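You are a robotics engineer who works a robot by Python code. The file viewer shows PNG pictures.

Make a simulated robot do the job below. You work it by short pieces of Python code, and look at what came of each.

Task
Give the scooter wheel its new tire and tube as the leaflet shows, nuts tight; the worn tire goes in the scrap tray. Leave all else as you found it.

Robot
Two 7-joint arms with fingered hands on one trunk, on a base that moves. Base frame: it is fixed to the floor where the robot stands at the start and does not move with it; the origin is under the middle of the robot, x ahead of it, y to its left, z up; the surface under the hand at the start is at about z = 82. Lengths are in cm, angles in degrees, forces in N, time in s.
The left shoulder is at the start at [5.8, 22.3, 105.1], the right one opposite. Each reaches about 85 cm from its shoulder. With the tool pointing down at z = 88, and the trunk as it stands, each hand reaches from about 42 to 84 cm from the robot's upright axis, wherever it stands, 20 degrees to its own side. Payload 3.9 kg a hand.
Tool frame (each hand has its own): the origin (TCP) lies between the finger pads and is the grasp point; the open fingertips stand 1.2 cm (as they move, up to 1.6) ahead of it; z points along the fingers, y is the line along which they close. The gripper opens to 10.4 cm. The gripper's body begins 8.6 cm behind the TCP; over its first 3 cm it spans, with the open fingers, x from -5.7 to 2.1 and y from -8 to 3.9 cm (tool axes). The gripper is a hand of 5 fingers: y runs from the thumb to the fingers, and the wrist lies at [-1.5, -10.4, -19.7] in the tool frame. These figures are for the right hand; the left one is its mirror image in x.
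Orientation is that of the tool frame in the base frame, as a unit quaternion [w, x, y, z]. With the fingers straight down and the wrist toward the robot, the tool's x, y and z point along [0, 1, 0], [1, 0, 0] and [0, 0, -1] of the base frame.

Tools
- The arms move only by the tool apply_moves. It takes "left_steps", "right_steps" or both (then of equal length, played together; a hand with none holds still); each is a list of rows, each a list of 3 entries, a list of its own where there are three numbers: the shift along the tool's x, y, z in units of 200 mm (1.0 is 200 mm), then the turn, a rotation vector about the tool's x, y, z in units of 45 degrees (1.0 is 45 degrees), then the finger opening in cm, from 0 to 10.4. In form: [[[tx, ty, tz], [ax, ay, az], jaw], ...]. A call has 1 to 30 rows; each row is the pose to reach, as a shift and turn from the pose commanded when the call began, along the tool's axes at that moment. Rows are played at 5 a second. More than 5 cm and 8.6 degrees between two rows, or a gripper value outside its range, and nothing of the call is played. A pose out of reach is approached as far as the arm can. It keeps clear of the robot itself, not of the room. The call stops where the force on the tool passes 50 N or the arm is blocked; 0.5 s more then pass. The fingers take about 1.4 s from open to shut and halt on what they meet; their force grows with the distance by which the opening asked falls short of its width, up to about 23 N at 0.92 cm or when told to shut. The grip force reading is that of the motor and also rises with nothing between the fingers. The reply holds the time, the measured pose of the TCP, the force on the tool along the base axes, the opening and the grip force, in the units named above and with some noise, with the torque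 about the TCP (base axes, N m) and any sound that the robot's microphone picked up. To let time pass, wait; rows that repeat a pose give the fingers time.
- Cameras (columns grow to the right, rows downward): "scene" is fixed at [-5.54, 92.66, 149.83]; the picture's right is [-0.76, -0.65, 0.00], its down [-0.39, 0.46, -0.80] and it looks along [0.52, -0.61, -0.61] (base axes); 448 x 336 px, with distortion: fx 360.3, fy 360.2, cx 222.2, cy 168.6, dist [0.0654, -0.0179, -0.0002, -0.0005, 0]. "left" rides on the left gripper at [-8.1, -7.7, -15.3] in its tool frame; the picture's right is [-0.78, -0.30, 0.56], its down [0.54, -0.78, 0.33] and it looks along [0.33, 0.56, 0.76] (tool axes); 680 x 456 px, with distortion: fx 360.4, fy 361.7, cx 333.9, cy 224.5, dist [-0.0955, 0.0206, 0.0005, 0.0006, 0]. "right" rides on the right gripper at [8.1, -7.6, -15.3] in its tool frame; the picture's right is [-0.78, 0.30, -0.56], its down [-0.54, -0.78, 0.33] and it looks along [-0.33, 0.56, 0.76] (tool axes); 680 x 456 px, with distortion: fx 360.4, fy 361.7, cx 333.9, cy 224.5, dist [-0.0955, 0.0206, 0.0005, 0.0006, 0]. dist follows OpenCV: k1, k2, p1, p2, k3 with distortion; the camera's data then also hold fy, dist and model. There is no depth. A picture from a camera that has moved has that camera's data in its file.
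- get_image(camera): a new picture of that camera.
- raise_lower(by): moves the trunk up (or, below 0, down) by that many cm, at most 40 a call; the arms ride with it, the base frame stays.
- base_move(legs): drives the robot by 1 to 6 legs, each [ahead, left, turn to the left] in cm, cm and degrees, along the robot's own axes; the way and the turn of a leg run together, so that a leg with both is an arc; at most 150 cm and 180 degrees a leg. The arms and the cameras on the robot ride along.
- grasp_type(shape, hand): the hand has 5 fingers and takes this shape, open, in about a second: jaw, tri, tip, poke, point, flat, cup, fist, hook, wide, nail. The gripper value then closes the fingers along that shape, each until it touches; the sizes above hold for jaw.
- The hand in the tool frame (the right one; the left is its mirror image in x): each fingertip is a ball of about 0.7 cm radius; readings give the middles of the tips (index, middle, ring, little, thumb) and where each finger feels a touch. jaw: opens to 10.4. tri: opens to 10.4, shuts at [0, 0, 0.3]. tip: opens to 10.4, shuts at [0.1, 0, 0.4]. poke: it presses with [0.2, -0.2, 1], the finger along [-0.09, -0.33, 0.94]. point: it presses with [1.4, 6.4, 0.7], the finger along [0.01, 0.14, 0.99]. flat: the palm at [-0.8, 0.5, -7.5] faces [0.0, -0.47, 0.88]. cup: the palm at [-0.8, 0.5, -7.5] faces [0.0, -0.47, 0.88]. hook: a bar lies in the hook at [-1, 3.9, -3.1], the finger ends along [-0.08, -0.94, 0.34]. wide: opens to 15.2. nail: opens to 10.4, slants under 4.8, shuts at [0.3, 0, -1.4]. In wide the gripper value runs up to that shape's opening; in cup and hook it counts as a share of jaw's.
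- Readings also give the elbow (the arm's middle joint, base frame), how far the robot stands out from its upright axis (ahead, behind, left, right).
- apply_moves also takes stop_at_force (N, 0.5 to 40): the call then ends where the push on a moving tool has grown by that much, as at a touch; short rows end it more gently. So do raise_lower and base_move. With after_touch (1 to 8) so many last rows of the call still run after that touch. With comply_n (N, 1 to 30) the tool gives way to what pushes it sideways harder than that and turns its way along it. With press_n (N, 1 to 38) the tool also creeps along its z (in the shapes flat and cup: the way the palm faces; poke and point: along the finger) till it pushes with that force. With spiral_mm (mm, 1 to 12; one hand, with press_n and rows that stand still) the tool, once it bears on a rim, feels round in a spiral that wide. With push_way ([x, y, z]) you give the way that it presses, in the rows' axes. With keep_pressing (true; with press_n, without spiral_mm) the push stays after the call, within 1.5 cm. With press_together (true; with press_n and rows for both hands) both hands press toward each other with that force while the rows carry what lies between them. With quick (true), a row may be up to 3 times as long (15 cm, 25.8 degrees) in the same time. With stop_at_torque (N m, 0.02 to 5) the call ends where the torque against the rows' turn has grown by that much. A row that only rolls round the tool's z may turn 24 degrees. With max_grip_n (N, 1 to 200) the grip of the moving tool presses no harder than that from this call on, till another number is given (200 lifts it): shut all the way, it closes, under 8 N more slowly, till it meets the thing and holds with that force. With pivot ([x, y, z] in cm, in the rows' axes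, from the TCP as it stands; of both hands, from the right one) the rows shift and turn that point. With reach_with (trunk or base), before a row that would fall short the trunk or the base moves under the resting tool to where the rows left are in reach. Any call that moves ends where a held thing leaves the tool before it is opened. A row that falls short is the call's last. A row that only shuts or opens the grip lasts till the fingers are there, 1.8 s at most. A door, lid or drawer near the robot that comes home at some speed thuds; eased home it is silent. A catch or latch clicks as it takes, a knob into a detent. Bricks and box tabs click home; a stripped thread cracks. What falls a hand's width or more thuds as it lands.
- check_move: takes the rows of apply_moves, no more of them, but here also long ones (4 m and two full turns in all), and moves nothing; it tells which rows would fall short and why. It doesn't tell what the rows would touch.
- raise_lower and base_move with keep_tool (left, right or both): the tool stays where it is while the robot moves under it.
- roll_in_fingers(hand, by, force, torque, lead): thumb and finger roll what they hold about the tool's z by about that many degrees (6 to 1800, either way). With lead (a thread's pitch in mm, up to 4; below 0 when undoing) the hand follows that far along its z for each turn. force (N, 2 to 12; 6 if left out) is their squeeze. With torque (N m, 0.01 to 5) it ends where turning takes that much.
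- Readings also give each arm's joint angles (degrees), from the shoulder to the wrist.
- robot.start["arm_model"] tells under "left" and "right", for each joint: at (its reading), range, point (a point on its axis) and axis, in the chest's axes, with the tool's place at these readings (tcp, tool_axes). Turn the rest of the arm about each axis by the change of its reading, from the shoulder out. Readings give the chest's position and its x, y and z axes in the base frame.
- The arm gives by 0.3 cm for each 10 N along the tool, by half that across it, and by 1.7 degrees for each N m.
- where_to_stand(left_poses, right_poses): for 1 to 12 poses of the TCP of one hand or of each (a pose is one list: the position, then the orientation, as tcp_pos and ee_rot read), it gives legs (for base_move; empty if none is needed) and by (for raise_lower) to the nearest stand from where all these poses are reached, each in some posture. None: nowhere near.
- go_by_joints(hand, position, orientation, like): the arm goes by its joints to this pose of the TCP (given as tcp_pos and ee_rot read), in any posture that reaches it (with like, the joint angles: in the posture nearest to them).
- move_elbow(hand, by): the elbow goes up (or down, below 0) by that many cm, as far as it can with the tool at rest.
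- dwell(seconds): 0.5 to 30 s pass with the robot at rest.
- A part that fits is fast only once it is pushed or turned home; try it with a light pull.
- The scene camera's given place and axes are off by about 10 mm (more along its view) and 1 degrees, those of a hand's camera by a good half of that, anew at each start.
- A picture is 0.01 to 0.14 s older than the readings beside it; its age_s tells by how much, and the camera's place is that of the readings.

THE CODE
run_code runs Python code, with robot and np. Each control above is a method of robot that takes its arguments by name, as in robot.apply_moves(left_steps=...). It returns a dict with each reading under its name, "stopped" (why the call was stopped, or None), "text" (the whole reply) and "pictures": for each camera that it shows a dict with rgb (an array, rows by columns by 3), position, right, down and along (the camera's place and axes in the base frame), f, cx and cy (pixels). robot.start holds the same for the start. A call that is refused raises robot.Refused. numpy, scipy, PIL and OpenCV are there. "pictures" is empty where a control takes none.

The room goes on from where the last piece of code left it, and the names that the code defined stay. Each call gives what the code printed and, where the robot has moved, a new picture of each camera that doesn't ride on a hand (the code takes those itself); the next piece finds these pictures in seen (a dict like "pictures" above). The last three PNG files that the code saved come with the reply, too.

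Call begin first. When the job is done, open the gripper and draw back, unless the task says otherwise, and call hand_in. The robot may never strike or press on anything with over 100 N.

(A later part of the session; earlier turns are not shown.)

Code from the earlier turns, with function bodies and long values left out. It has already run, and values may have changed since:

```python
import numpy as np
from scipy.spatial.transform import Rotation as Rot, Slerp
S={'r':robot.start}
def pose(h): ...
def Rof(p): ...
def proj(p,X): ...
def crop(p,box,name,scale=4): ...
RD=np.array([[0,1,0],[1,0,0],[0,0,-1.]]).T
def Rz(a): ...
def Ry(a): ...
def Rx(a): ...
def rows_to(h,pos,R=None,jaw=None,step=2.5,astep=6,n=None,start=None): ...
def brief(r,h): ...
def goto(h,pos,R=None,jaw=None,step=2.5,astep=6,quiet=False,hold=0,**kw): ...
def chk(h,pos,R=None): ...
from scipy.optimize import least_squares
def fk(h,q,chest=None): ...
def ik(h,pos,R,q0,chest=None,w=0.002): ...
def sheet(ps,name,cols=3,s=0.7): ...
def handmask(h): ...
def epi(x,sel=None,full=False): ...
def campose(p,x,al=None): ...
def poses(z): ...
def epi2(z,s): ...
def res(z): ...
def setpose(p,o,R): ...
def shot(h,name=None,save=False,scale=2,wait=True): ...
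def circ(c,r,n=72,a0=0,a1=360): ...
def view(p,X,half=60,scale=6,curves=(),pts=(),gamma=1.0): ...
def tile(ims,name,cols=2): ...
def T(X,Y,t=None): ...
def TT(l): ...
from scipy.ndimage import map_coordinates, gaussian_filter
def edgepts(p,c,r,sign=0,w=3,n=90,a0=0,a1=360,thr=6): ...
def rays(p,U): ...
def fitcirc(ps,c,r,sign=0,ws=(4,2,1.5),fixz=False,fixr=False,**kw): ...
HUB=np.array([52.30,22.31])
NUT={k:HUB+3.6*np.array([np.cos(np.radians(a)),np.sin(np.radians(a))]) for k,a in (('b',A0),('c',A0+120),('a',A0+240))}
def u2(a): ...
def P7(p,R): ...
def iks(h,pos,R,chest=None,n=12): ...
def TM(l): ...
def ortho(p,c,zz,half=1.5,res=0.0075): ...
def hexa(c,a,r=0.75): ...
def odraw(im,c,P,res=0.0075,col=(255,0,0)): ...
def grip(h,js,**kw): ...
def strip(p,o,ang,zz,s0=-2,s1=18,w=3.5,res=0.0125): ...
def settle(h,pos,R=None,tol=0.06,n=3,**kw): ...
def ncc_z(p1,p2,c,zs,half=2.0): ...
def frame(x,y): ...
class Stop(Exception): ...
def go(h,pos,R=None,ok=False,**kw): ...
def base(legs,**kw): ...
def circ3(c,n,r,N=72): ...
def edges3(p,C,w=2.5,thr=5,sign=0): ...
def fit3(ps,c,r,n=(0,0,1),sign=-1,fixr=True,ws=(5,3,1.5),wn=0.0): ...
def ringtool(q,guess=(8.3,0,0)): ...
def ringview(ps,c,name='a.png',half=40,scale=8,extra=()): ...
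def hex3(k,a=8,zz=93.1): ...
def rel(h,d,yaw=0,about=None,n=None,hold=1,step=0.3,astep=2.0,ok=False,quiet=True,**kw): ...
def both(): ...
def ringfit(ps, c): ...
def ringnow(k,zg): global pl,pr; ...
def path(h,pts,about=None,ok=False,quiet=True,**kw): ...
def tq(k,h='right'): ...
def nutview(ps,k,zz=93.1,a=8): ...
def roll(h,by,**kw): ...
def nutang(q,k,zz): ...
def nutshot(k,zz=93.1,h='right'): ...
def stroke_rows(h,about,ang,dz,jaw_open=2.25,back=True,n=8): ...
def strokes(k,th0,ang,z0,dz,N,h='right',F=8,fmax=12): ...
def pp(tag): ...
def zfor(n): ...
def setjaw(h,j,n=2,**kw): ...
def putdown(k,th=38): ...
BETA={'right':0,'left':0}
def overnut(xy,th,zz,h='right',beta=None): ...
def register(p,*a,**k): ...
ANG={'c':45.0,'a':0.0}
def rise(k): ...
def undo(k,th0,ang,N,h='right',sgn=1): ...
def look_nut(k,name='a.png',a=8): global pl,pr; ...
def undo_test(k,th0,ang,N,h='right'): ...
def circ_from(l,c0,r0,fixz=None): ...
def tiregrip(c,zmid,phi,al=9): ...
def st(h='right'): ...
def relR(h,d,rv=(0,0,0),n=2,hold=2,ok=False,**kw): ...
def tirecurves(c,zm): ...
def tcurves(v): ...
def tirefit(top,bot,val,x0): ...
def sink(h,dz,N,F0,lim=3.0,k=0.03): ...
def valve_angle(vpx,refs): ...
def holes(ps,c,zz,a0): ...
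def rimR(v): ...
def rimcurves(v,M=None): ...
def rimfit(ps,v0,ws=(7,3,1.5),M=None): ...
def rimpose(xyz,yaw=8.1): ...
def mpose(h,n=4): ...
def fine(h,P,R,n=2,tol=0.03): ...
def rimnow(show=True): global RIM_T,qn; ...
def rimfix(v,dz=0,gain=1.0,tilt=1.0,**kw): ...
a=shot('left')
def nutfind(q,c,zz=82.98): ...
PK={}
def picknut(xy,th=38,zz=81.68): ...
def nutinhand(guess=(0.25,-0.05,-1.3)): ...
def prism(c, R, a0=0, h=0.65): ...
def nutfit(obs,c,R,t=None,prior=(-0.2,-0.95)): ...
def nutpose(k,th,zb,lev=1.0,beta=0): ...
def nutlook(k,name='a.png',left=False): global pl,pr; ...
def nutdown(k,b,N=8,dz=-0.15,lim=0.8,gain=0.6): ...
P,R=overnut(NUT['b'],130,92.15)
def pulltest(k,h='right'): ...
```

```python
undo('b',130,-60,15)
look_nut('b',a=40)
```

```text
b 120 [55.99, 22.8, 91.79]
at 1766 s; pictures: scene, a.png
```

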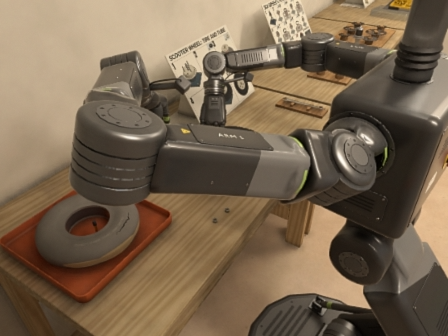

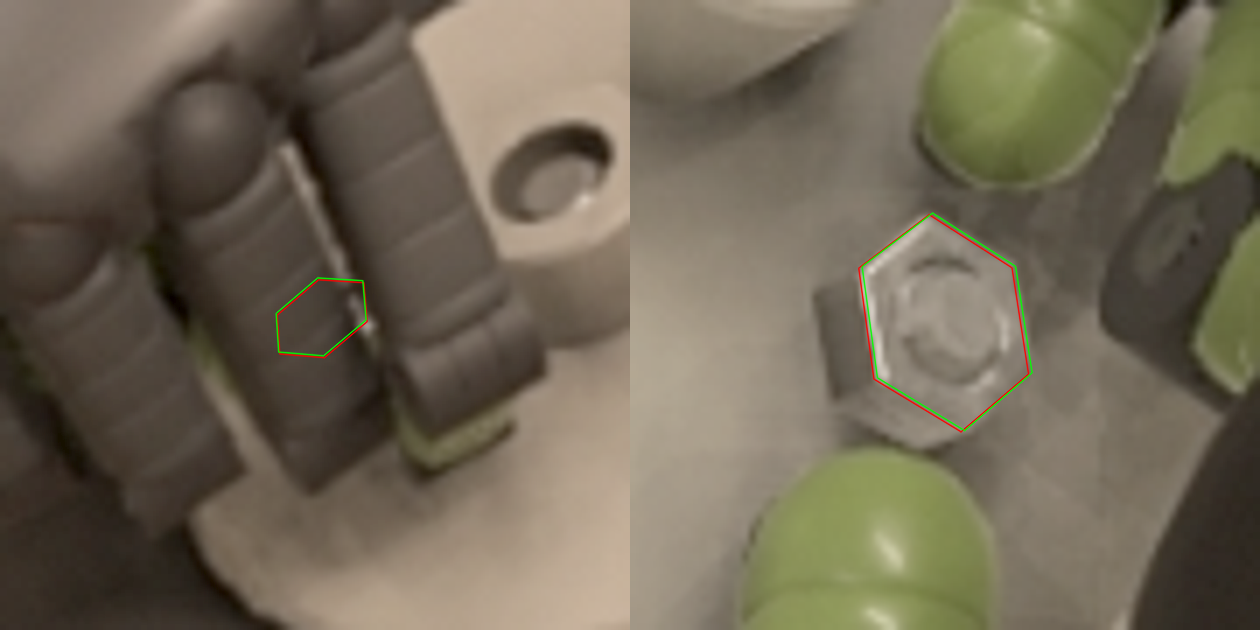

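```python
def snug(k,th0,ang,N,h='right',g=8):
    ims=[]
    for i in range(N):
        P,R=overnut(NUT[k],th0,91.80+max(0,rise(k)-0.15),h)
        go(h,P,R,quiet=True,hold=0,astep=7.5); settle(h,P,R,tol=0.1,n=2,astep=7.5)
        r=setjaw(h,0,3,max_grip_n=g); w0=r[h+'_gripper_width']; log=[w0]
        for j in range(2):
            r=rel(h,[0,0,-0.01],yaw=ang/2,about=NUT[k],astep=7.6,hold=2); log+=[r[h+'_gripper_width'],r[h+'_wrist_torque'][2]]
            if j==0:
                q=shot(h,wait=False); register(q); ims.append(view(q,np.r_[NUT[k],93.1],half=35,scale=5,gamma=0.8))
        ANG[k]+=ang; print(i,ANG[k],log,[l for l in r['text'].split('\n') if 'sound' in l or 'hear' in l])
        setjaw(h,2.25)
    tile(ims,'b.png',min(4,N))
snug('b',130,-60,4)
```

```text
0 60 [0.86, 0.85, 0.02, 0.82, -0.02] []
1 0 [0.79, 0.73, 0.02, 0.74, 0.0] []
2 -60 [0.85, 0.77, 0.07, 0.89, 0.02] []
3 -120 [1.11, 0.94, 0.03, 0.63, 0.02] []
at 1804 s; pictures: scene, b.png
```

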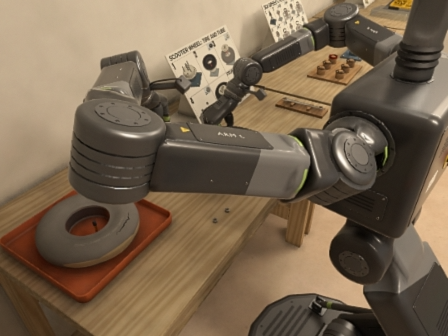

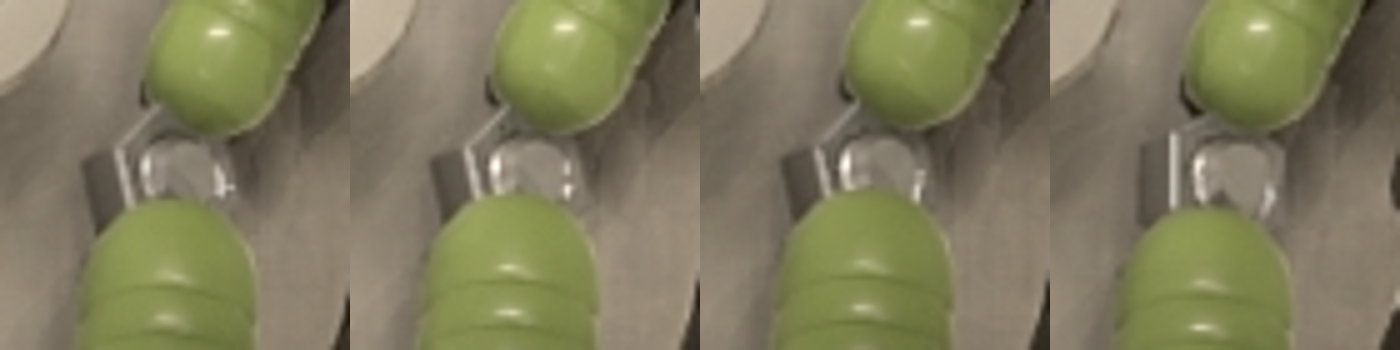

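```python
def hexang(q,k,zz=93.1):
    g=gaussian_filter(q['rgb'].astype(float).mean(2),0.6); gx,gy=np.gradient(g,axis=1),np.gradient(g,axis=0); best=(0,)
    for a in np.arange(0,60,1.5):
      for dx in (-.08,-.04,0,.04,.08):
        for dy in (-.08,-.04,0,.04,.08):
            s=0
            for z_ in (zz,zz-0.65):
                H=proj(q,np.c_[hexa(NUT[k]+[dx,dy],a,0.74),np.full(6,z_)]); H2=np.roll(H,-1,0); t=np.linspace(0.15,0.85,7)[:,None,None]
                Pn=H+(H2-H)*t; n=(H2-H)[:,::-1]*[1,-1]; n/=np.linalg.norm(n,axis=1)[:,None]
                xy=Pn.reshape(-1,2).T[::-1]
                v=map_coordinates(gx,xy,order=1).reshape(7,6)*n[:,0]+map_coordinates(gy,xy,order=1).reshape(7,6)*n[:,1]
                s+=np.sqrt(np.abs(v.mean(0))).sum()
            if s>best[0]: best=(s,a,dx,dy)
    return best[1]
def angshot(k,h='right'):
    q=shot(h); register(q); a=hexang(q,k)
    return a,view(q,np.r_[NUT[k],93.0],half=35,scale=7,curves=[hex3(k,a,93.1)],gamma=0.8)
a0,im0=angshot('b'); print(a0)
th=[t for t in a0+30+60*np.arange(4) if 95<=t<155][0]; th=min(th,135); print(th)
P,R=overnut(NUT['b'],th,91.8); go('right',P,R,quiet=True,astep=7.5,hold=1); settle('right',P,R,tol=0.1,n=2)
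setjaw('right',0,3,max_grip_n=10); r=rel('right',[0,0,0],yaw=-30,about=NUT['b'],astep=4,hold=2); tq('b'); setjaw('right',2.25)
a1,im1=angshot('b'); print(a1)
tile([im0,im1],'a.png')
```

```text
58.5
135
yaw 105.1 tq 0.06 F [2.  0.5 3.9] T [-0.02  0.04  0.06] w 0.84 gf 9.6 tips [[0.41, 1.12, -1.34], [-0.95, -0.23, -5.89], [0.01, -1.27, -1.48]] []
1.5
at 1815 s; pictures: scene, a.png
```

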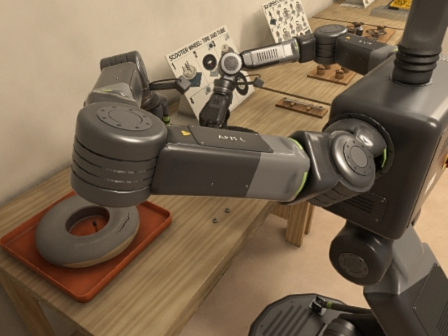

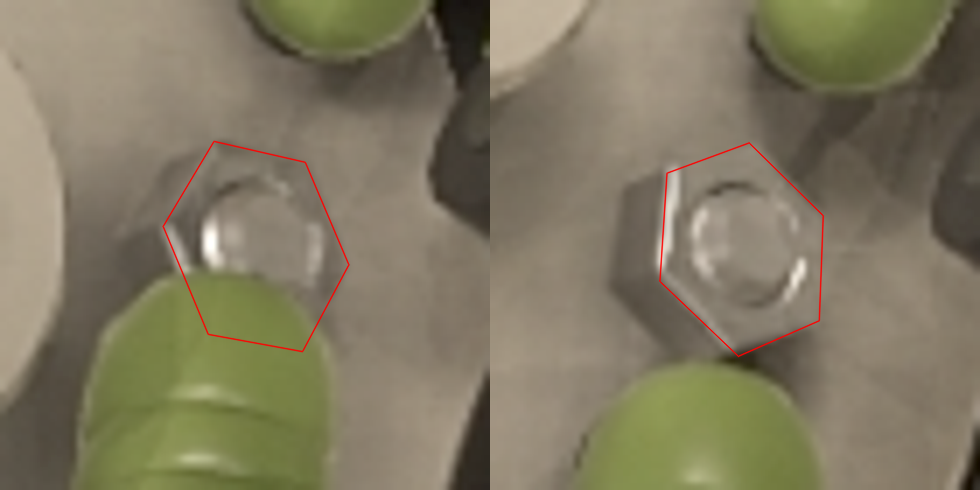

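```python
r=rel('right',[0,0,4],step=0.8,hold=0)
r=go('left',[42,66,114],Rz(-20)@RD,step=2.5,quiet=True)
r=go('right',[52,28,99],Rz(55)@RD,step=2,quiet=True)
BETA['right']=-15
P,R=overnut(PK['c'],38,98); r=go('right',P,R,step=2,quiet=True)
P,R=overnut(PK['c'],38,85.5); r=go('right',P,R,step=1.5,hold=2); print(r['right_joint angles'])
q2=shot('right'); q2['nomask']=True; f=nutfind(q2,PK['c']); print(f,PK['c'])
picknut((PK['c']+f[0][:2])/2)
q=shot('right'); tp,tR=q['tcp']; c=tp+tR@np.array([0.3,-0.2,-1.2])
tile([view(q,c,half=40,scale=9,curves=cv,gamma=0.8) for cv in (prism(c,Rz(38)@RD),())],'a.png')
```

```text
right t 1826.6 pos [41.09, 41.65, 85.57] q [0.117, 0.435, 0.891, -0.058] F [-0.3, 0.0, -0.2] T [-0.01, 0.0, 0.0] w 2.33 gf 0.1 stop None
   >> left_mean force: [0.27, -0.01, -0.01]
   >> right_mean force: [0.22, -0.06, -0.08]
   >> right joints allow a turn about the tool's z of: [40.0, -130.0]
[72.0, -7.6, -98.4, 103.9, 29.8, -92.1, 69.5]
(array([40.604, 42.279, 82.98 ,  0.413]), 92, np.float64(0.006)) [40.727 42.248]
[40.96 41.88 81.73] F [-0.03, 0.12, 0.03] Ttool [-0.02 -0.03  0.02] w 2.33 gf 0.0 tipz [-1.47, -4.72, -5.43, -6.18, -1.45]
right t 1834.7 pos [40.89, 41.94, 81.69] q [0.117, 0.437, 0.89, -0.054] F [-0.4, 0.8, 1.8] T [0.0, 0.0, -0.02] w 0.67 gf 8.3 stop None
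   >> left_mean force: [-0.09, 0.08, 0.17]
   >> right_mean force: [-0.2, 0.04, 0.89]
   >> right_touch: [[-0.07, 0.45, -0.88], -, -, -, [0.02, -0.9, -0.86]]
   >> right joints allow a turn about the tool's z of: [40.0, -130.0]
   tips [[0.3, 0.95, -1.32], [-0.82, -0.35, -5.78], [-2.39, -0.64, -6.33], [-3.58, -0.62, -7.06], [0.32, -1.46, -1.52]]
[40.89 41.94 81.69] F [-0.2, 0.04, 0.89] Ttool [ 0.01 -0.    0.02] w 0.67 gf 8.3 tipz [-1.32, -5.78, -6.33, -7.06, -1.52]
[41.01 41.86 84.78] F [0.37, -0.63, -0.18] Ttool [ 0.02  0.01 -0.03] w 0.63 gf 8.1 tipz [-1.32, -5.95, -6.58, -6.98, -1.4]
at 1837 s; pictures: scene, a.png
```

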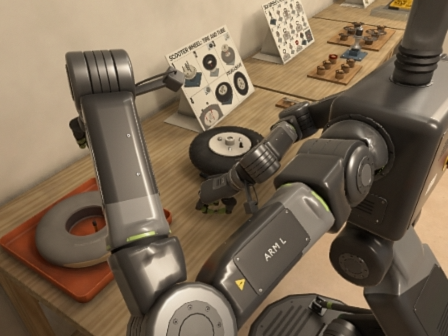

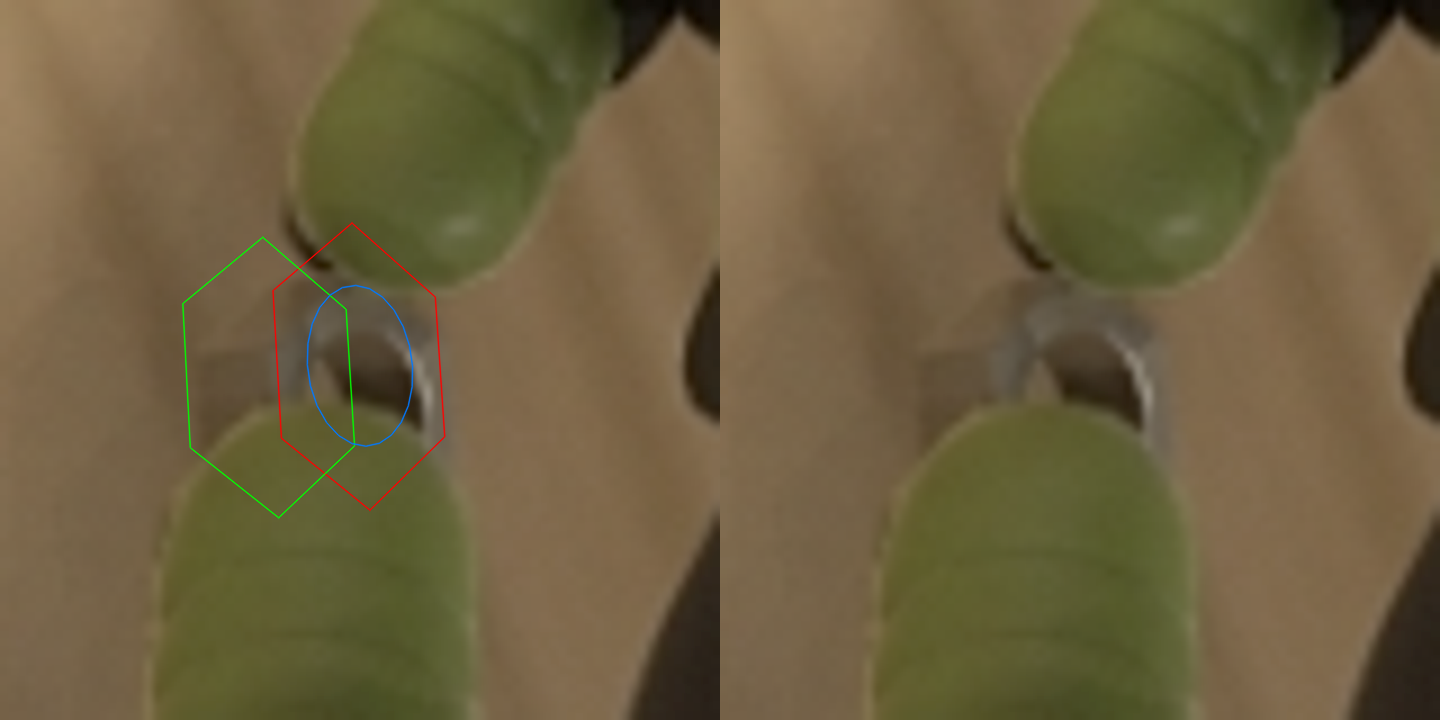

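```python
r=rel('right',[0,0,13],step=2,hold=0)
P,R=overnut(NUT['c'],42,97.5); r=go('right',P,R,step=2,quiet=True)
P,R=overnut(NUT['c'],42,94.5); r=go('right',P,R,step=0.7,hold=2,stop_at_force=3,quiet=True); print(r['right_joint angles'])
r=go('left',[55,47,106],Rz(-55)@RD,step=2.5,hold=1,quiet=True)
r=go('left',[55,44,104],Rz(-55)@RD,step=1,hold=1,quiet=True)
pl,pr=both(); print(pl.get('reg'),pr.get('reg'),pl['position'],pr['position'])
tp,tR=pr['tcp']; tp=tp+pr.get('reg',np.zeros(3)); c=tp+tR@np.array([0.35,-0.3,-1.1]); R0n=Rz(42)@RD
tile([view(q,c,half=40,scale=9,curves=prism(c,R0n),gamma=0.8) for q in (pl,pr)]+[view(q,c,half=40,scale=9,gamma=0.8) for q in (pl,pr)],'a.png')
sheet([pl,pr],'b.png',2,1)
```

```text
[83.3, 26.8, -87.6, 121.2, 44.5, -79.9, 49.1]
[ 0.044 -0.116  0.   ] None [ 43.984  45.86  118.36 ] [ 37.3    27.889 106.991]
at 1848 s; pictures: scene, a.png, b.png
```

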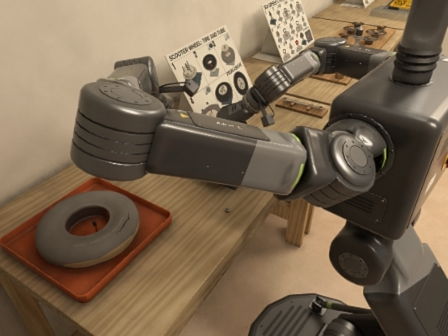

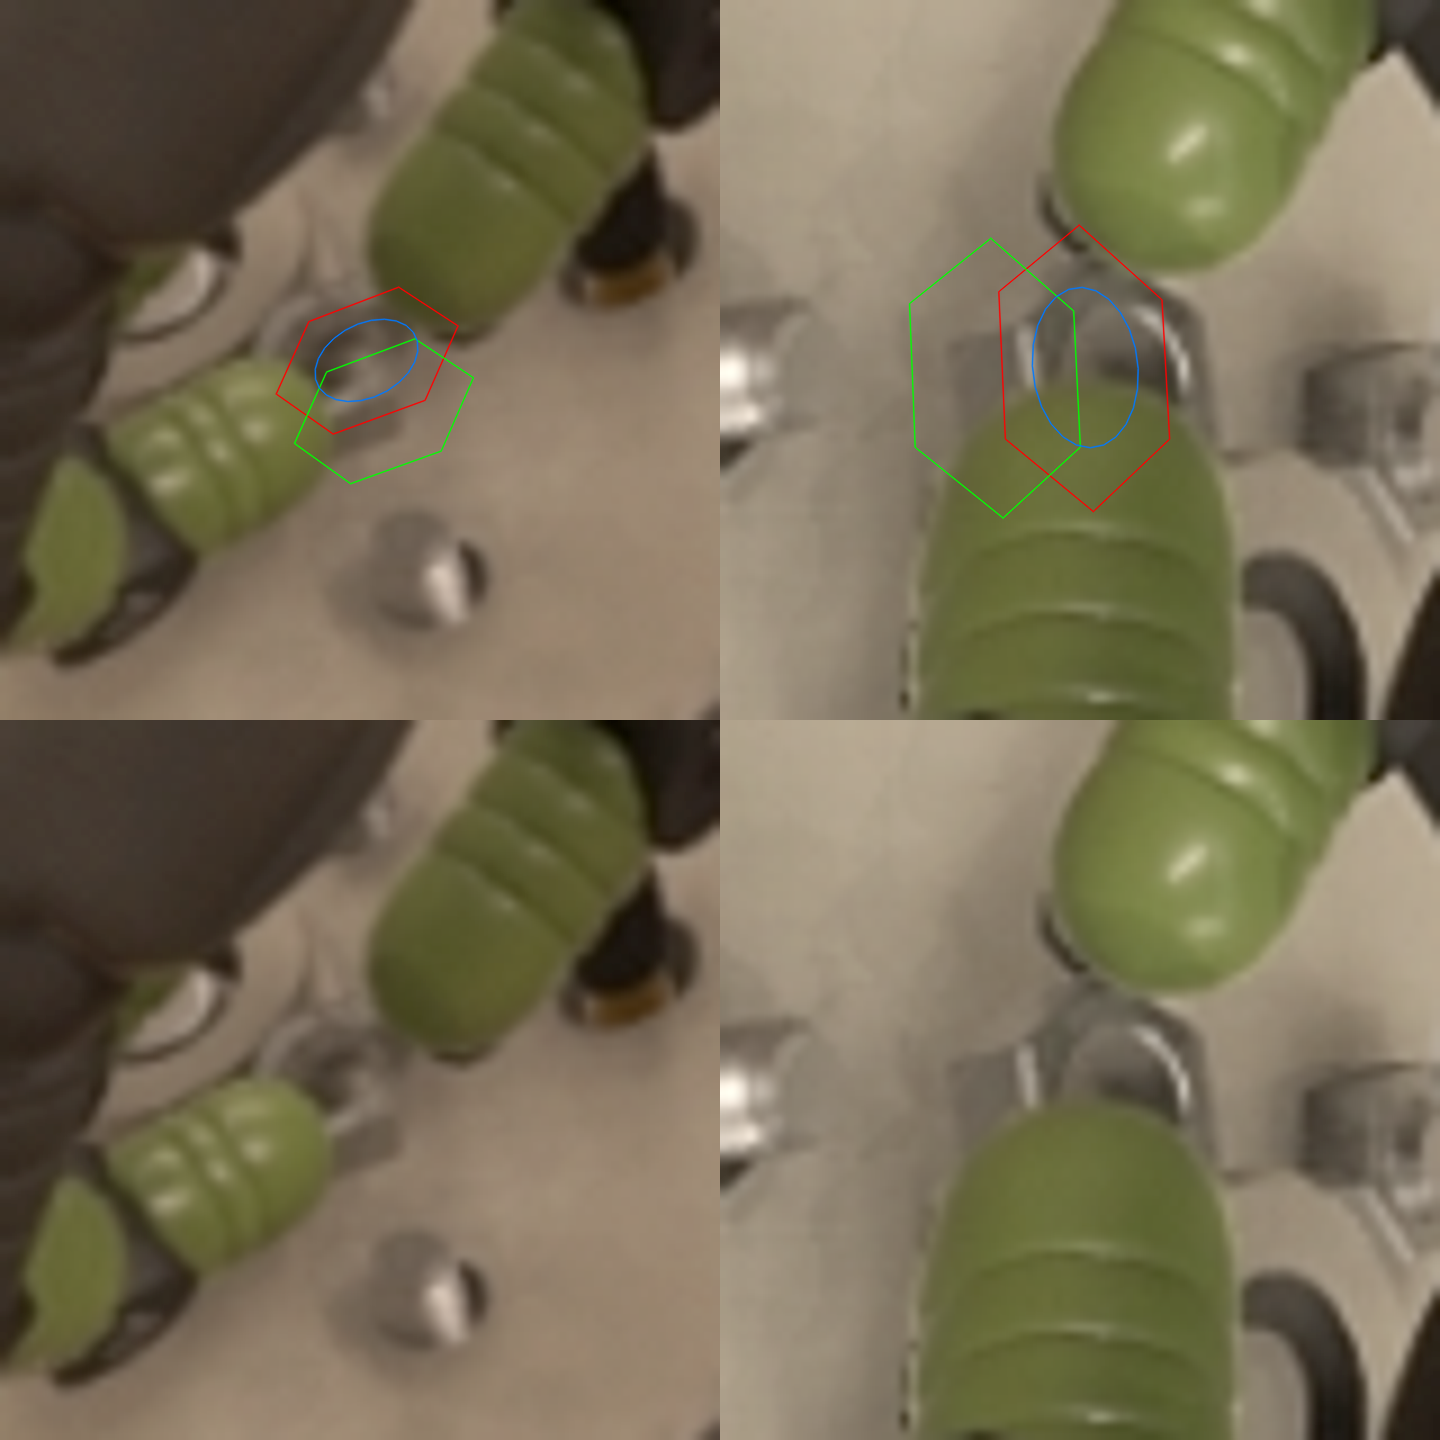

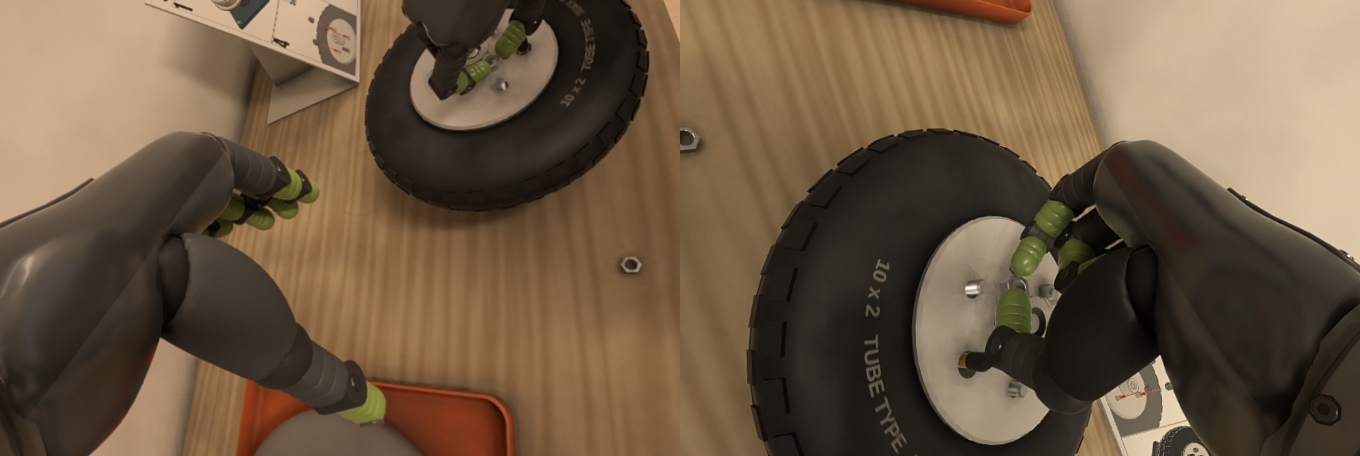

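```python
print(fitcirc([a,b_] if False else [pl],np.r_[HUB[:2],92.2],5.9,-1,ws=(6,3,1.5),fixz=True))
for q in (qn,): print(fitcirc([q],np.r_[HUB[:2],92.2],5.9,-1,ws=(8,3,1.5),fixz=True))
r=go('left',[48,42,102],Rz(-35)@RD,step=1.5,hold=1,quiet=True)
pl,pr=both(); print(pl.get('reg'),pr.get('reg'),pl['position'],pr['position'])
for q in (pl,pr): print(fitcirc([q],np.r_[HUB[:2],92.2],5.9,-1,ws=(6,3,1.5),fixz=True))
tp,tR=pr['tcp']; c=tp+tR@np.array([0.2,-0.3,-1.2])
tile([view(q,c-[0,0,0.5],half=40,scale=9,curves=prism(c,R0n)+[circ(np.r_[NUT['c'],93.25],0.33),circ(np.r_[NUT['c'],92.45],0.465)],gamma=0.8) for q in (pl,pr)]+[view(q,c-[0,0,0.5],half=40,scale=9,gamma=0.8) for q in (pl,pr)],'a.png')
```

```text
(array([52.322, 22.206, 92.2  ,  6.426]), 67, np.float64(0.010155875074210563))
Traceback (most recent call last):
  File "code145", line 3, in <module>
    for q in (qn,): print(fitcirc([q],np.r_[HUB[:2],92.2],5.9,-1,ws=(8,3,1.5),fixz=True))
                          ~~~~~~~^^^^^^^^^^^^^^^^^^^^^^^^^^^^^^^^^^^^^^^^^^^^^^^^^^^^^^^
  File "code14", line 29, in fitcirc
    E=[(p,edgepts(p,v[:3],v[3],sign,w,**kw)) for p in ps]; E=[(p['position'],rays(p,U)) for p,U in E if len(U)>3]
          ~~~~~~~^^^^^^^^^^^^^^^^^^^^^^^^^^
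  File "code14", line 19, in edgepts
    pr=map_coordinates(p['g'],[q[1]+ts*nn[1],q[0]+ts*nn[0]],order=3,prefilter=False); g=np.gradient(pr)*10
RuntimeError: invalid shape for coordinate array
at 1848 s; pictures: none, as the robot has not moved
```

```python
r=go('left',[48,42,102],Rz(-35)@RD,step=1.5,hold=1,quiet=True)
pl,pr=both(); print(pl.get('reg'),pr.get('reg'),pl['position'],pr['position'])
for q in (pl,pr): print(fitcirc([q],np.r_[HUB[:2],92.2],6.42,-1,ws=(6,3,1.5),fixz=True))
print(fitcirc([pl,pr],np.r_[HUB[:2],92.2],6.42,-1,ws=(6,3,1.5)))
tp,tR=pr['tcp']; c=tp+tR@np.array([0.2,-0.3,-1.2])
tile([view(q,c-[0,0,0.5],half=40,scale=9,curves=prism(c,R0n)+[circ(np.r_[NUT['c'],93.25],0.33),circ(np.r_[NUT['c'],92.45],0.465)],gamma=0.8) for q in (pl,pr)]+[view(q,c-[0,0,0.5],half=40,scale=9,gamma=0.8) for q in (pl,pr)],'a.png')
```

```text
[ 0.106 -0.052  0.   ] None [ 37.031  40.25  116.325] [ 37.29   27.879 107.001]
(array([52.371, 22.233, 92.2  ,  6.407]), 54, np.float64(0.010514235176752873))
(array([52.382, 22.297, 92.2  ,  6.44 ]), 32, np.float64(0.005501264721468502))
(array([52.237, 22.375, 92.363,  6.354]), 84, np.float64(0.01641084609896959))
at 1850 s; pictures: scene, a.png
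```

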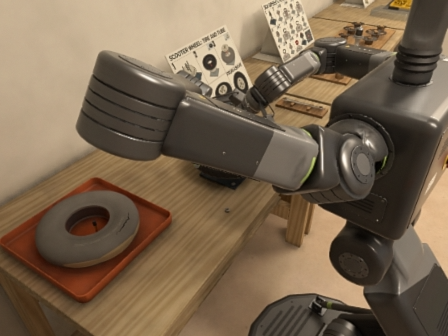

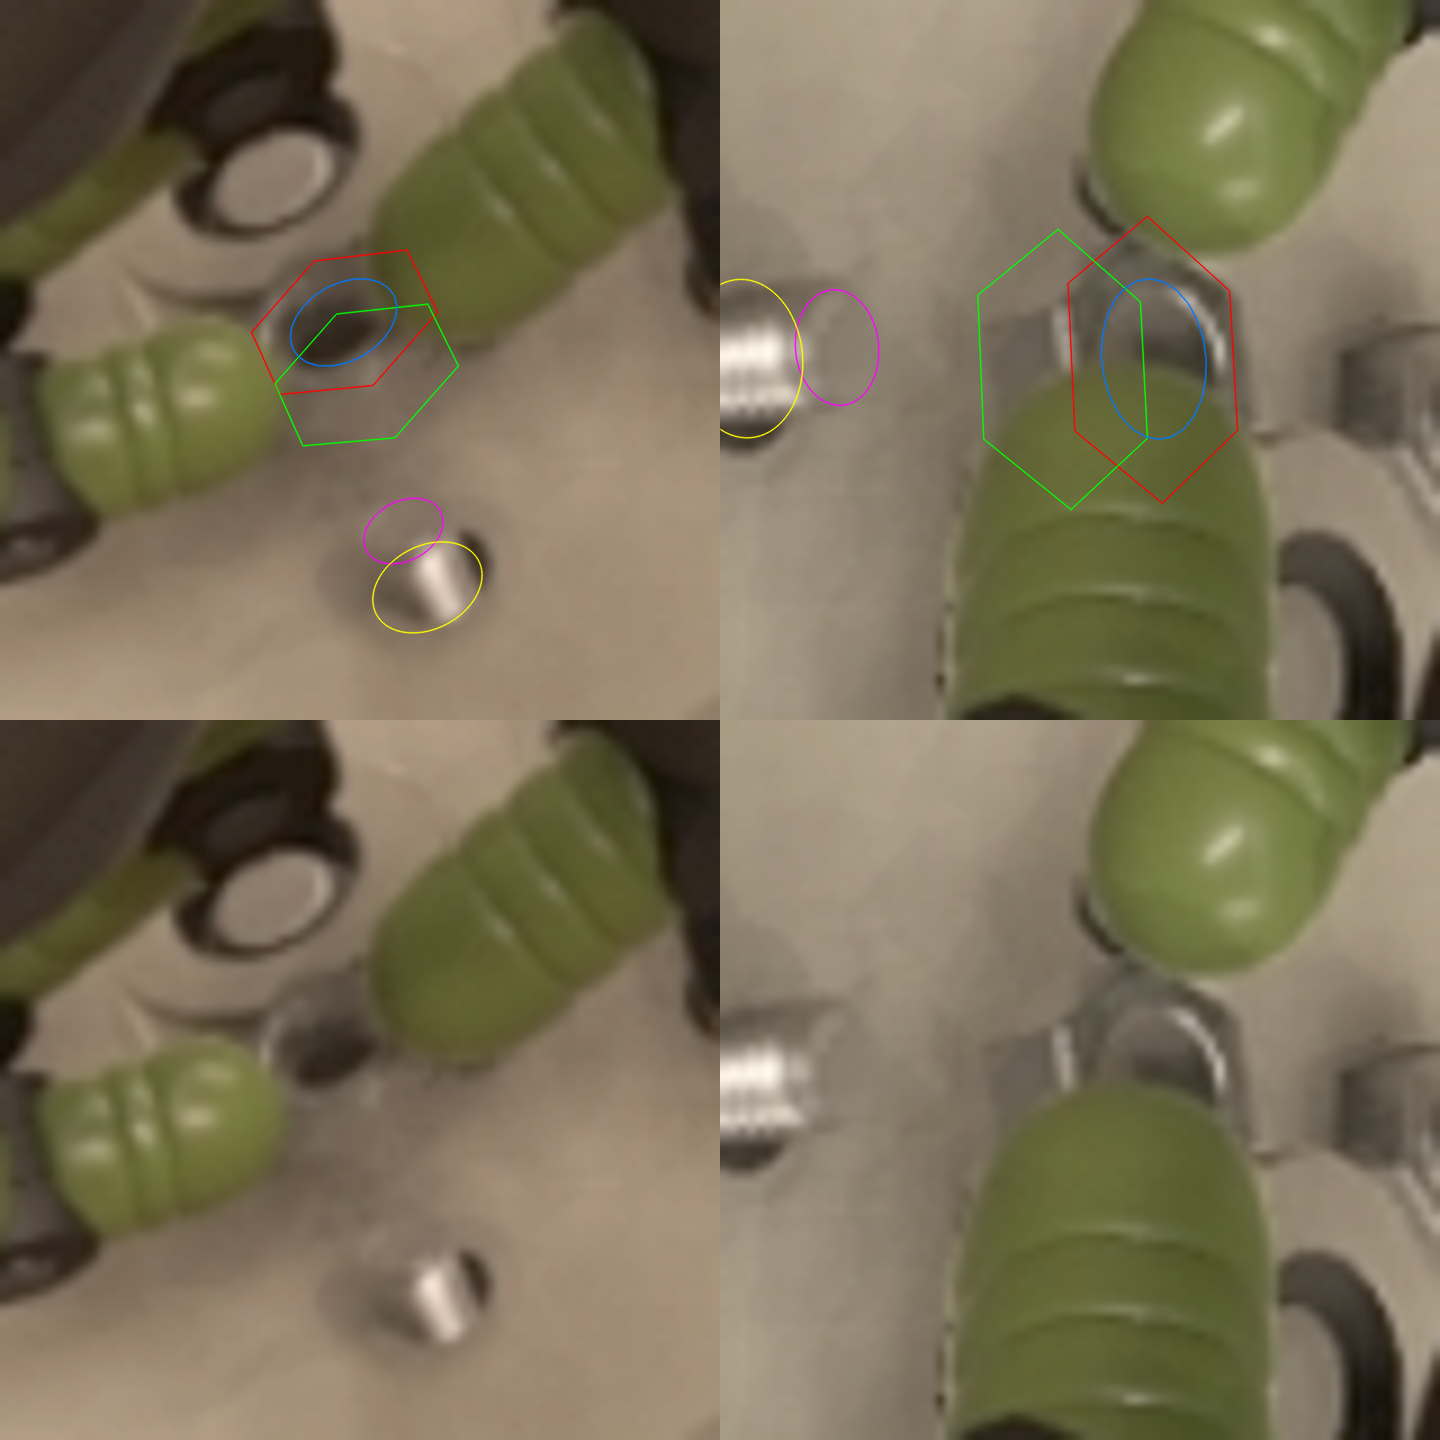

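```python
Xn=TT([(1150,380),(330,328)]); Xs=TT([(837,354),(410,523)]); print(Xn,Xs,'tool',tR.T@(Xn[0]-tp))
obs=[(1057,308,0,0),(1135,238,0,1),(1235,292,0,2),(1255,435,0,3),(980,328,1,0),(375,385,0,0)]
cn,Rn=nutfit(obs,c,R0n,prior=(0,0)) if False else (None,None)
def f(v):
    Rn=R0n@Rot.from_rotvec(v[3:6],degrees=True).as_matrix(); cn=v[:3]; P=prism(cn,Rn); out=[]
    for X,Y,lev,k in obs[:5]:
        p,u,w=T(X,Y); out+=list(proj(p,P[lev][k])[0]-[u,w])
    p,u,w=T(330,328); out+=list(proj(p,cn)[0]-[u,w]+[0.8,-1])
    return np.r_[out,v[3:6]*0.02]
s=least_squares(f,np.r_[Xn[0],0,0,0]); print(s.x,np.abs(s.fun).max())
cn=s.x[:3]; Rn=R0n@Rot.from_rotvec(s.x[3:6],degrees=True).as_matrix(); print('bottom tool',tR.T@(cn+0.65*Rn[:,2]-tp),Rot.from_matrix(tR.T@Rn).as_rotvec(degrees=True))
tile([view(q,cn-[0,0,0.5],half=40,scale=9,curves=prism(cn,Rn),gamma=0.8) for q in (pl,pr)],'a.png')
```

```text
(array([50.331, 24.707, 95.299]), [0.0, 0.0]) (array([50.001, 25.117, 93.324]), [0.01, 0.01]) tool [-0.036 -0.207 -0.787]
[50.419 24.728 95.279 -0.703 -9.138 -3.436] 0.6900808286224844
bottom tool [-0.004 -0.118 -0.11 ] [-1.027  6.038 -2.919]
at 1850 s; pictures: a.png
```

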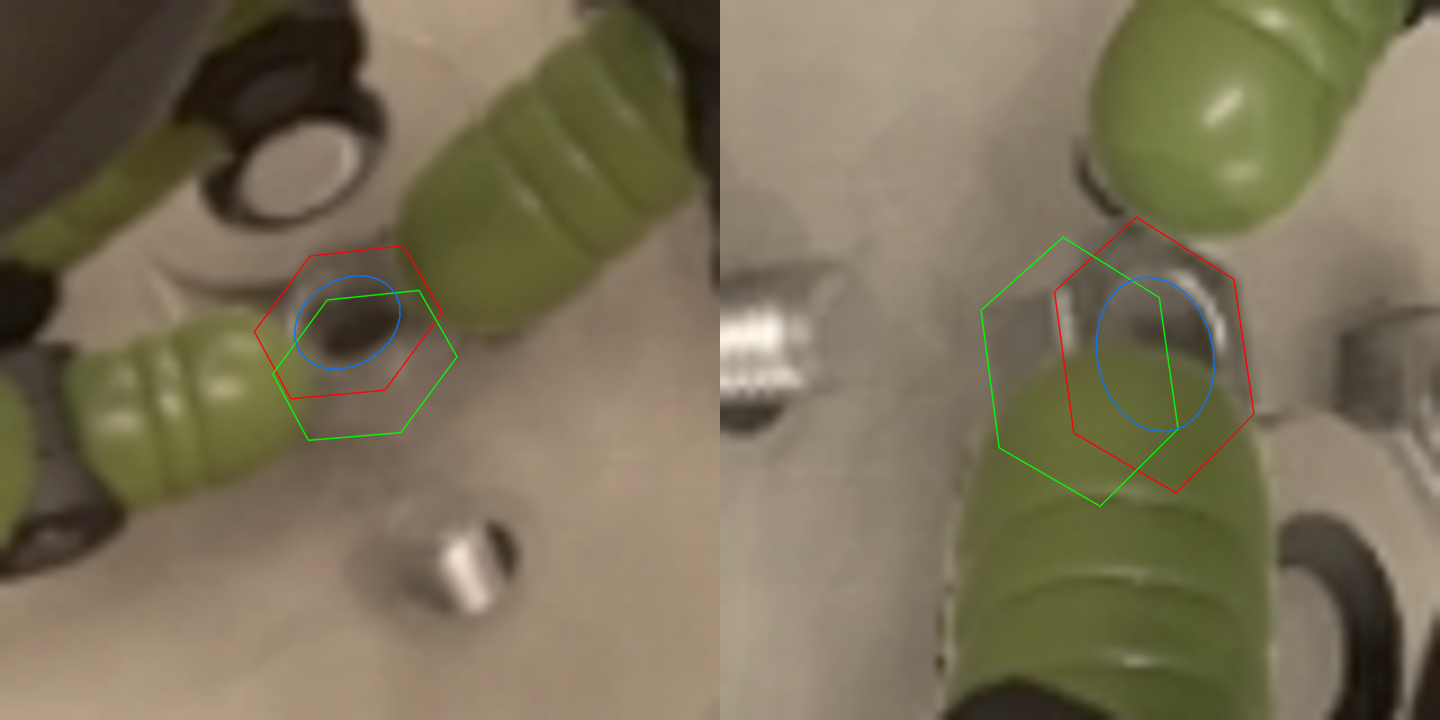

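```python
NB=np.array([0.03,-0.16,-0.17]); NR=Rot.from_rotvec([-1,6,-3],degrees=True).as_matrix()
def regrim(q):
    try:
        v,k,e=fitcirc([q],np.r_[HUB[:2],92.3],6.385,-1,ws=(5,2,1.5),fixz=True,fixr=True); return (HUB[:2]-v[:2]).round(3),k
    except Exception as ex: return None
def both():
    a=shot('left'); b=shot('right',wait=False)
    if REG: register(a); register(b)
    return a,b
REG=False
P,R=nutpose('c',42,93.75,beta=-2); go('right',P,R,step=0.25,astep=2,quiet=True,hold=2,stop_at_force=3)
b=nutlook('c',left=True); print(regrim(pl),regrim(pr))
```

```text
nut bottom off [-0.051 -0.108] z 93.91 reg None F [0.36, 0.1, -0.05] w 0.62
(array([ 0.092, -0.05 ]), 50) (array([0.047, 0.061]), 36)
at 1853 s; pictures: scene, a.png
```

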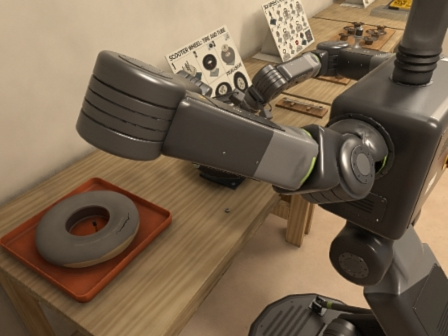

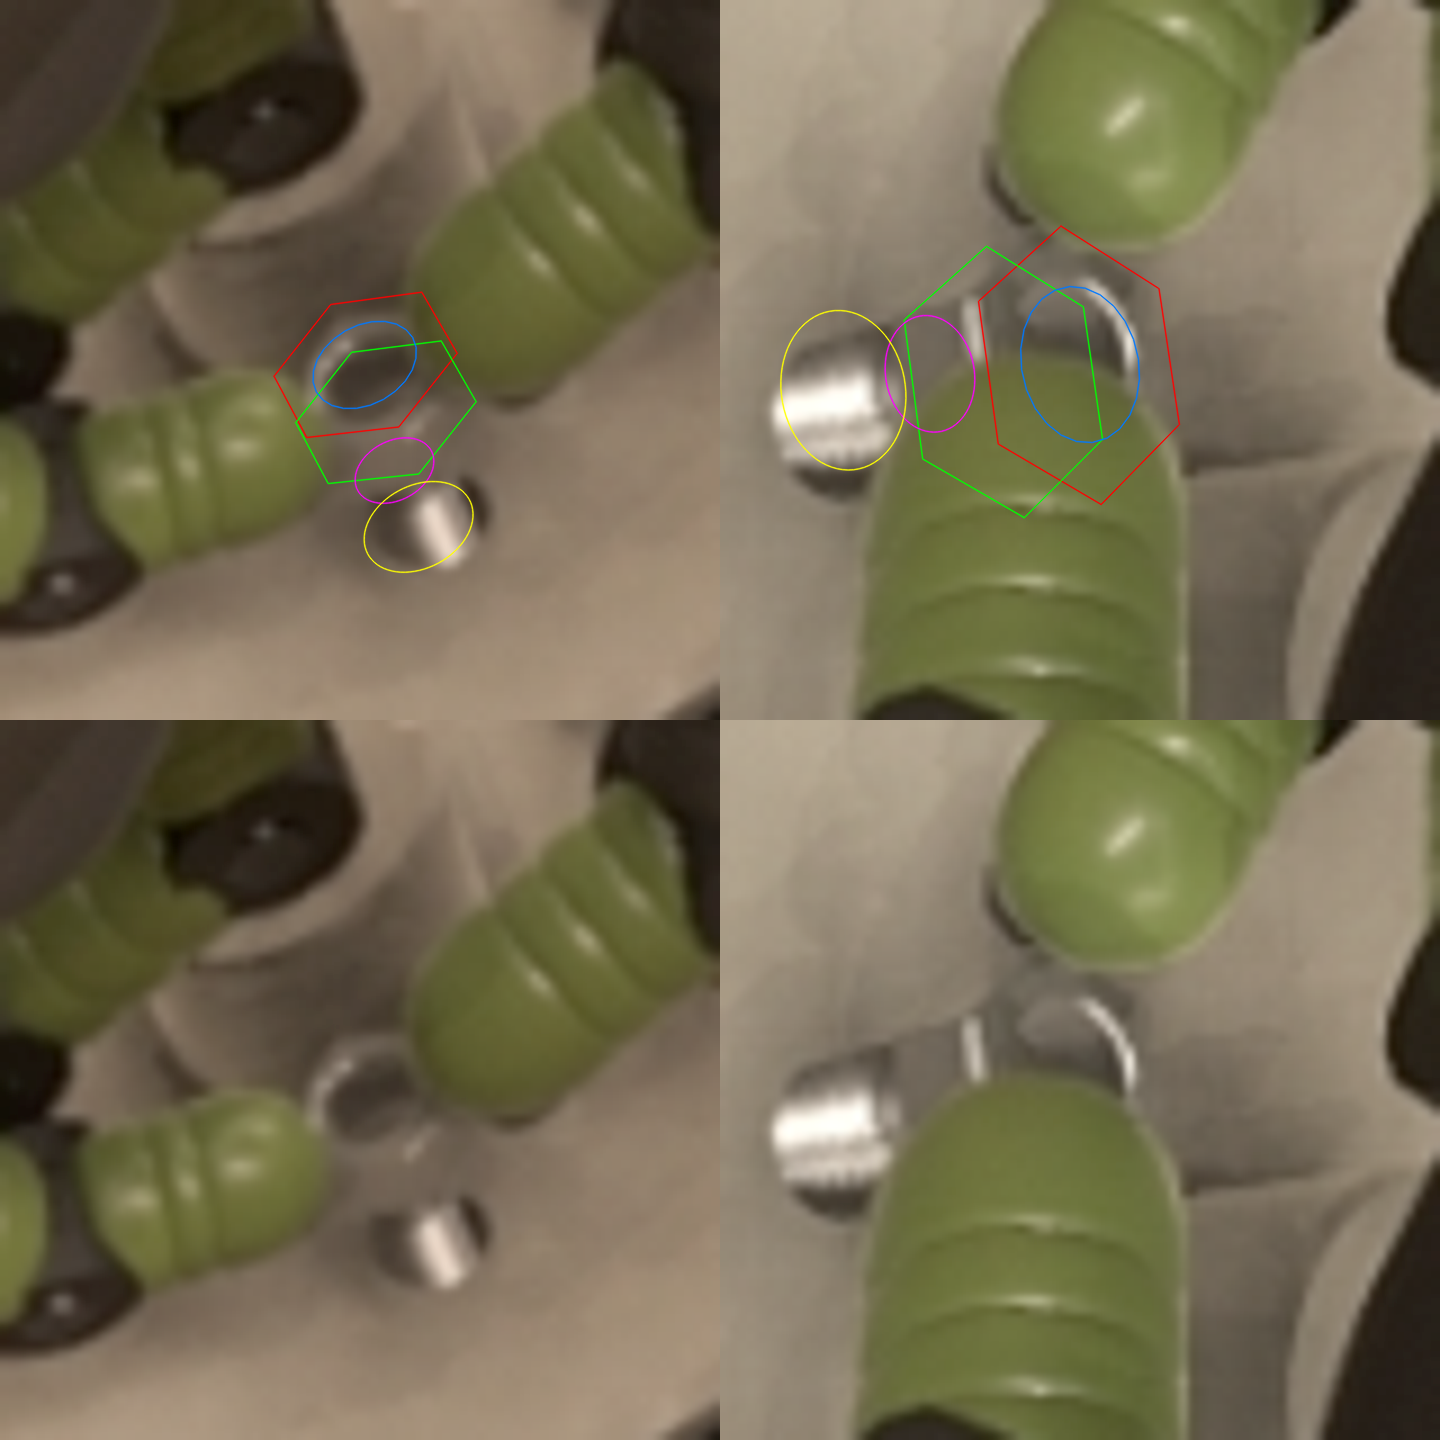

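```python
def feel(k,N=7,dz=-0.13,lim=1.8,left=True):
    for i in range(N):
        F=np.array(S['r']['right_mean force']); lat=np.where(np.abs(F[:2])>0.7,F[:2],0)
        r=relR('right',np.r_[np.clip(lat*0.06,-.1,.1),dz],n=1,hold=5); p,R=pose('right')
        print((p+R@NB-np.r_[NUT[k],0]).round(2),r['right_mean force'],r['right_gripper_width'])
        if r['right_mean force'][2]>lim: break
    return nutlook(k,left=left)
b=feel('c',N=6,lim=1.2)
```

```text
[-0.    0.   93.61] [0.0, -0.07, -0.14] 0.62
[-0.04  0.02 93.61] [0.22, -0.23, -0.15] 0.62
[-0.11  0.04 93.31] [-0.19, -0.02, -0.13] 0.62
[-0.07  0.06 93.24] [0.14, -0.3, -0.21] 0.62
[-0.12  0.06 93.15] [-0.19, -0.03, -0.14] 0.62
[-0.14  0.04 93.  ] [0.62, -0.05, 0.0] 0.62
nut bottom off [-0.141  0.042] z 93.01 reg None F [0.35, -0.79, 0.26] w 0.62
at 1861 s; pictures: scene, a.png
```

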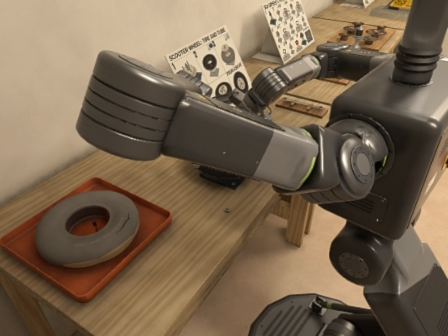

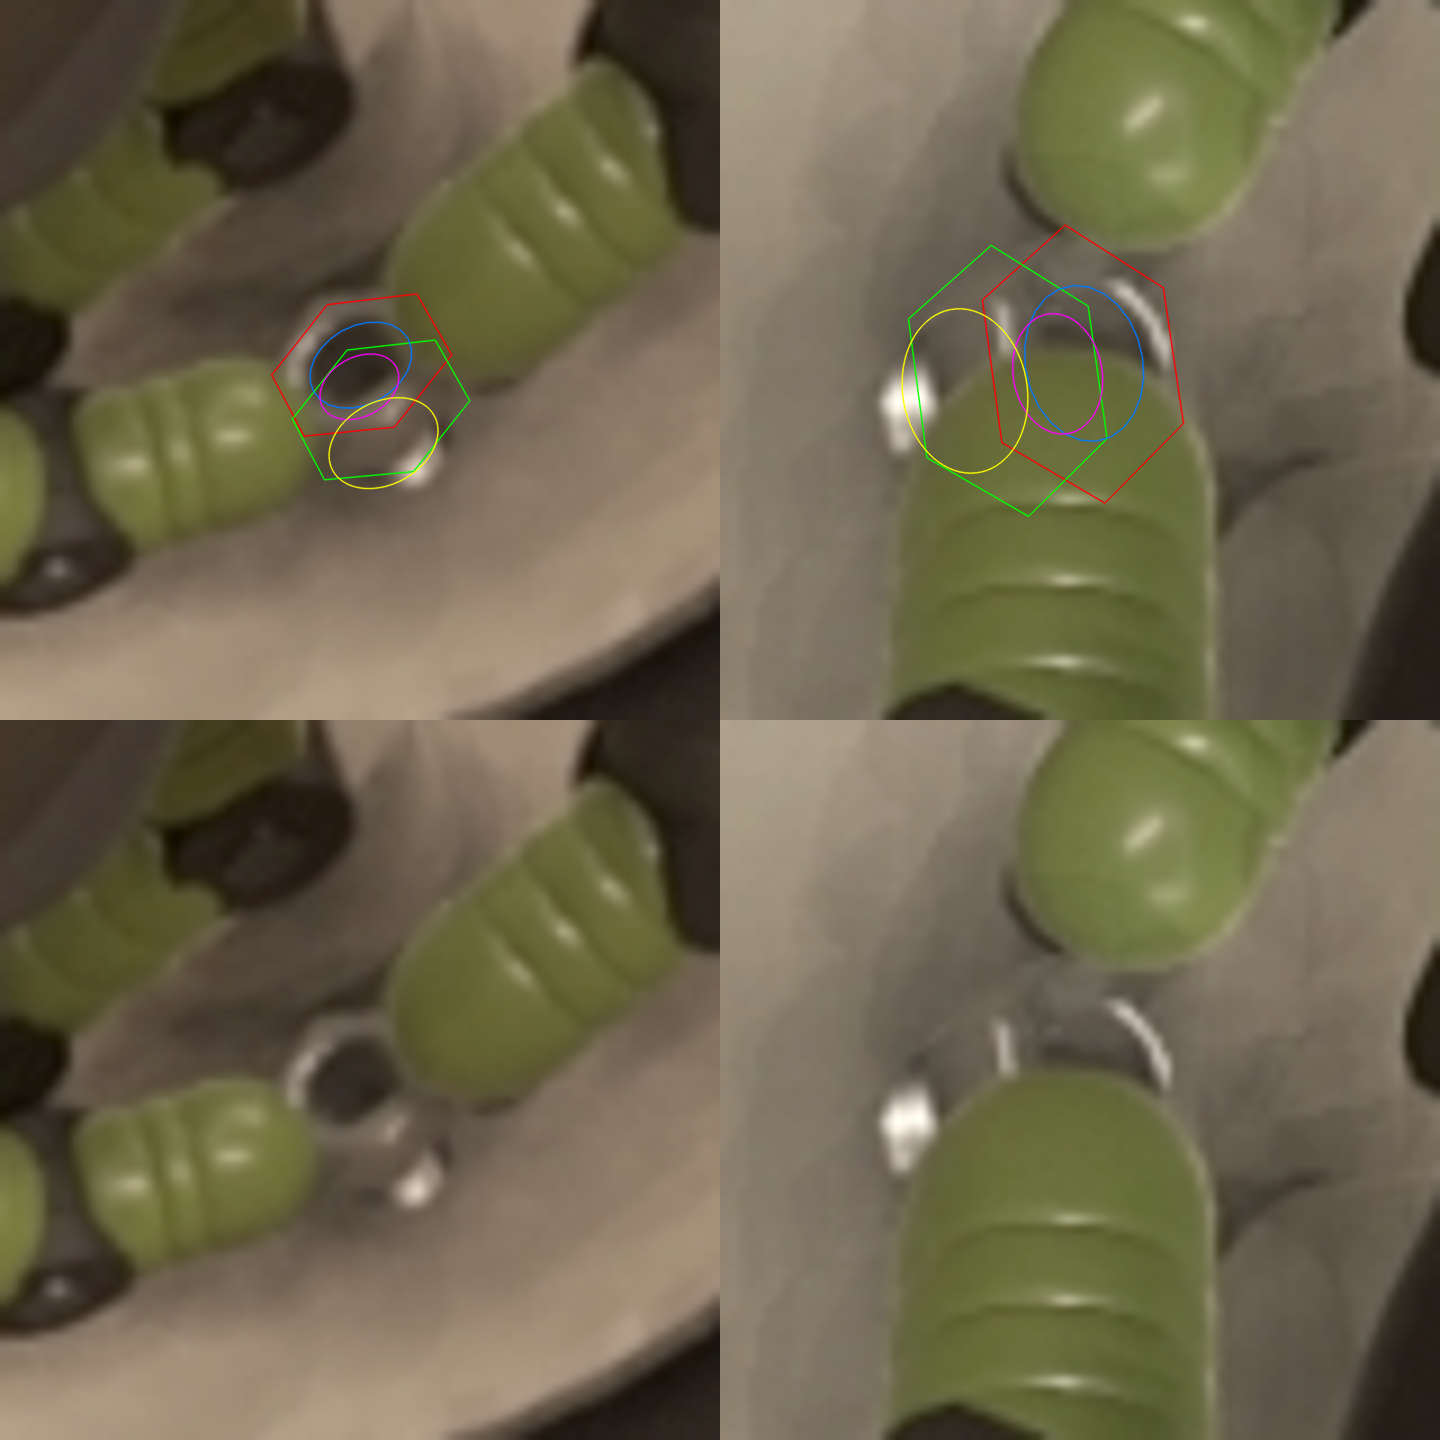

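```python
b=feel('c',N=5,lim=1.8)
```

```text
[-0.05  0.03 92.83] [0.51, -0.31, 0.32] 0.62
[-0.05  0.02 92.82] [1.84, 1.02, 2.29] 0.63
nut bottom off [-0.051  0.022] z 92.82 reg None F [2.16, 1.3, 2.68] w 0.66
at 1864 s; pictures: scene, a.png
```

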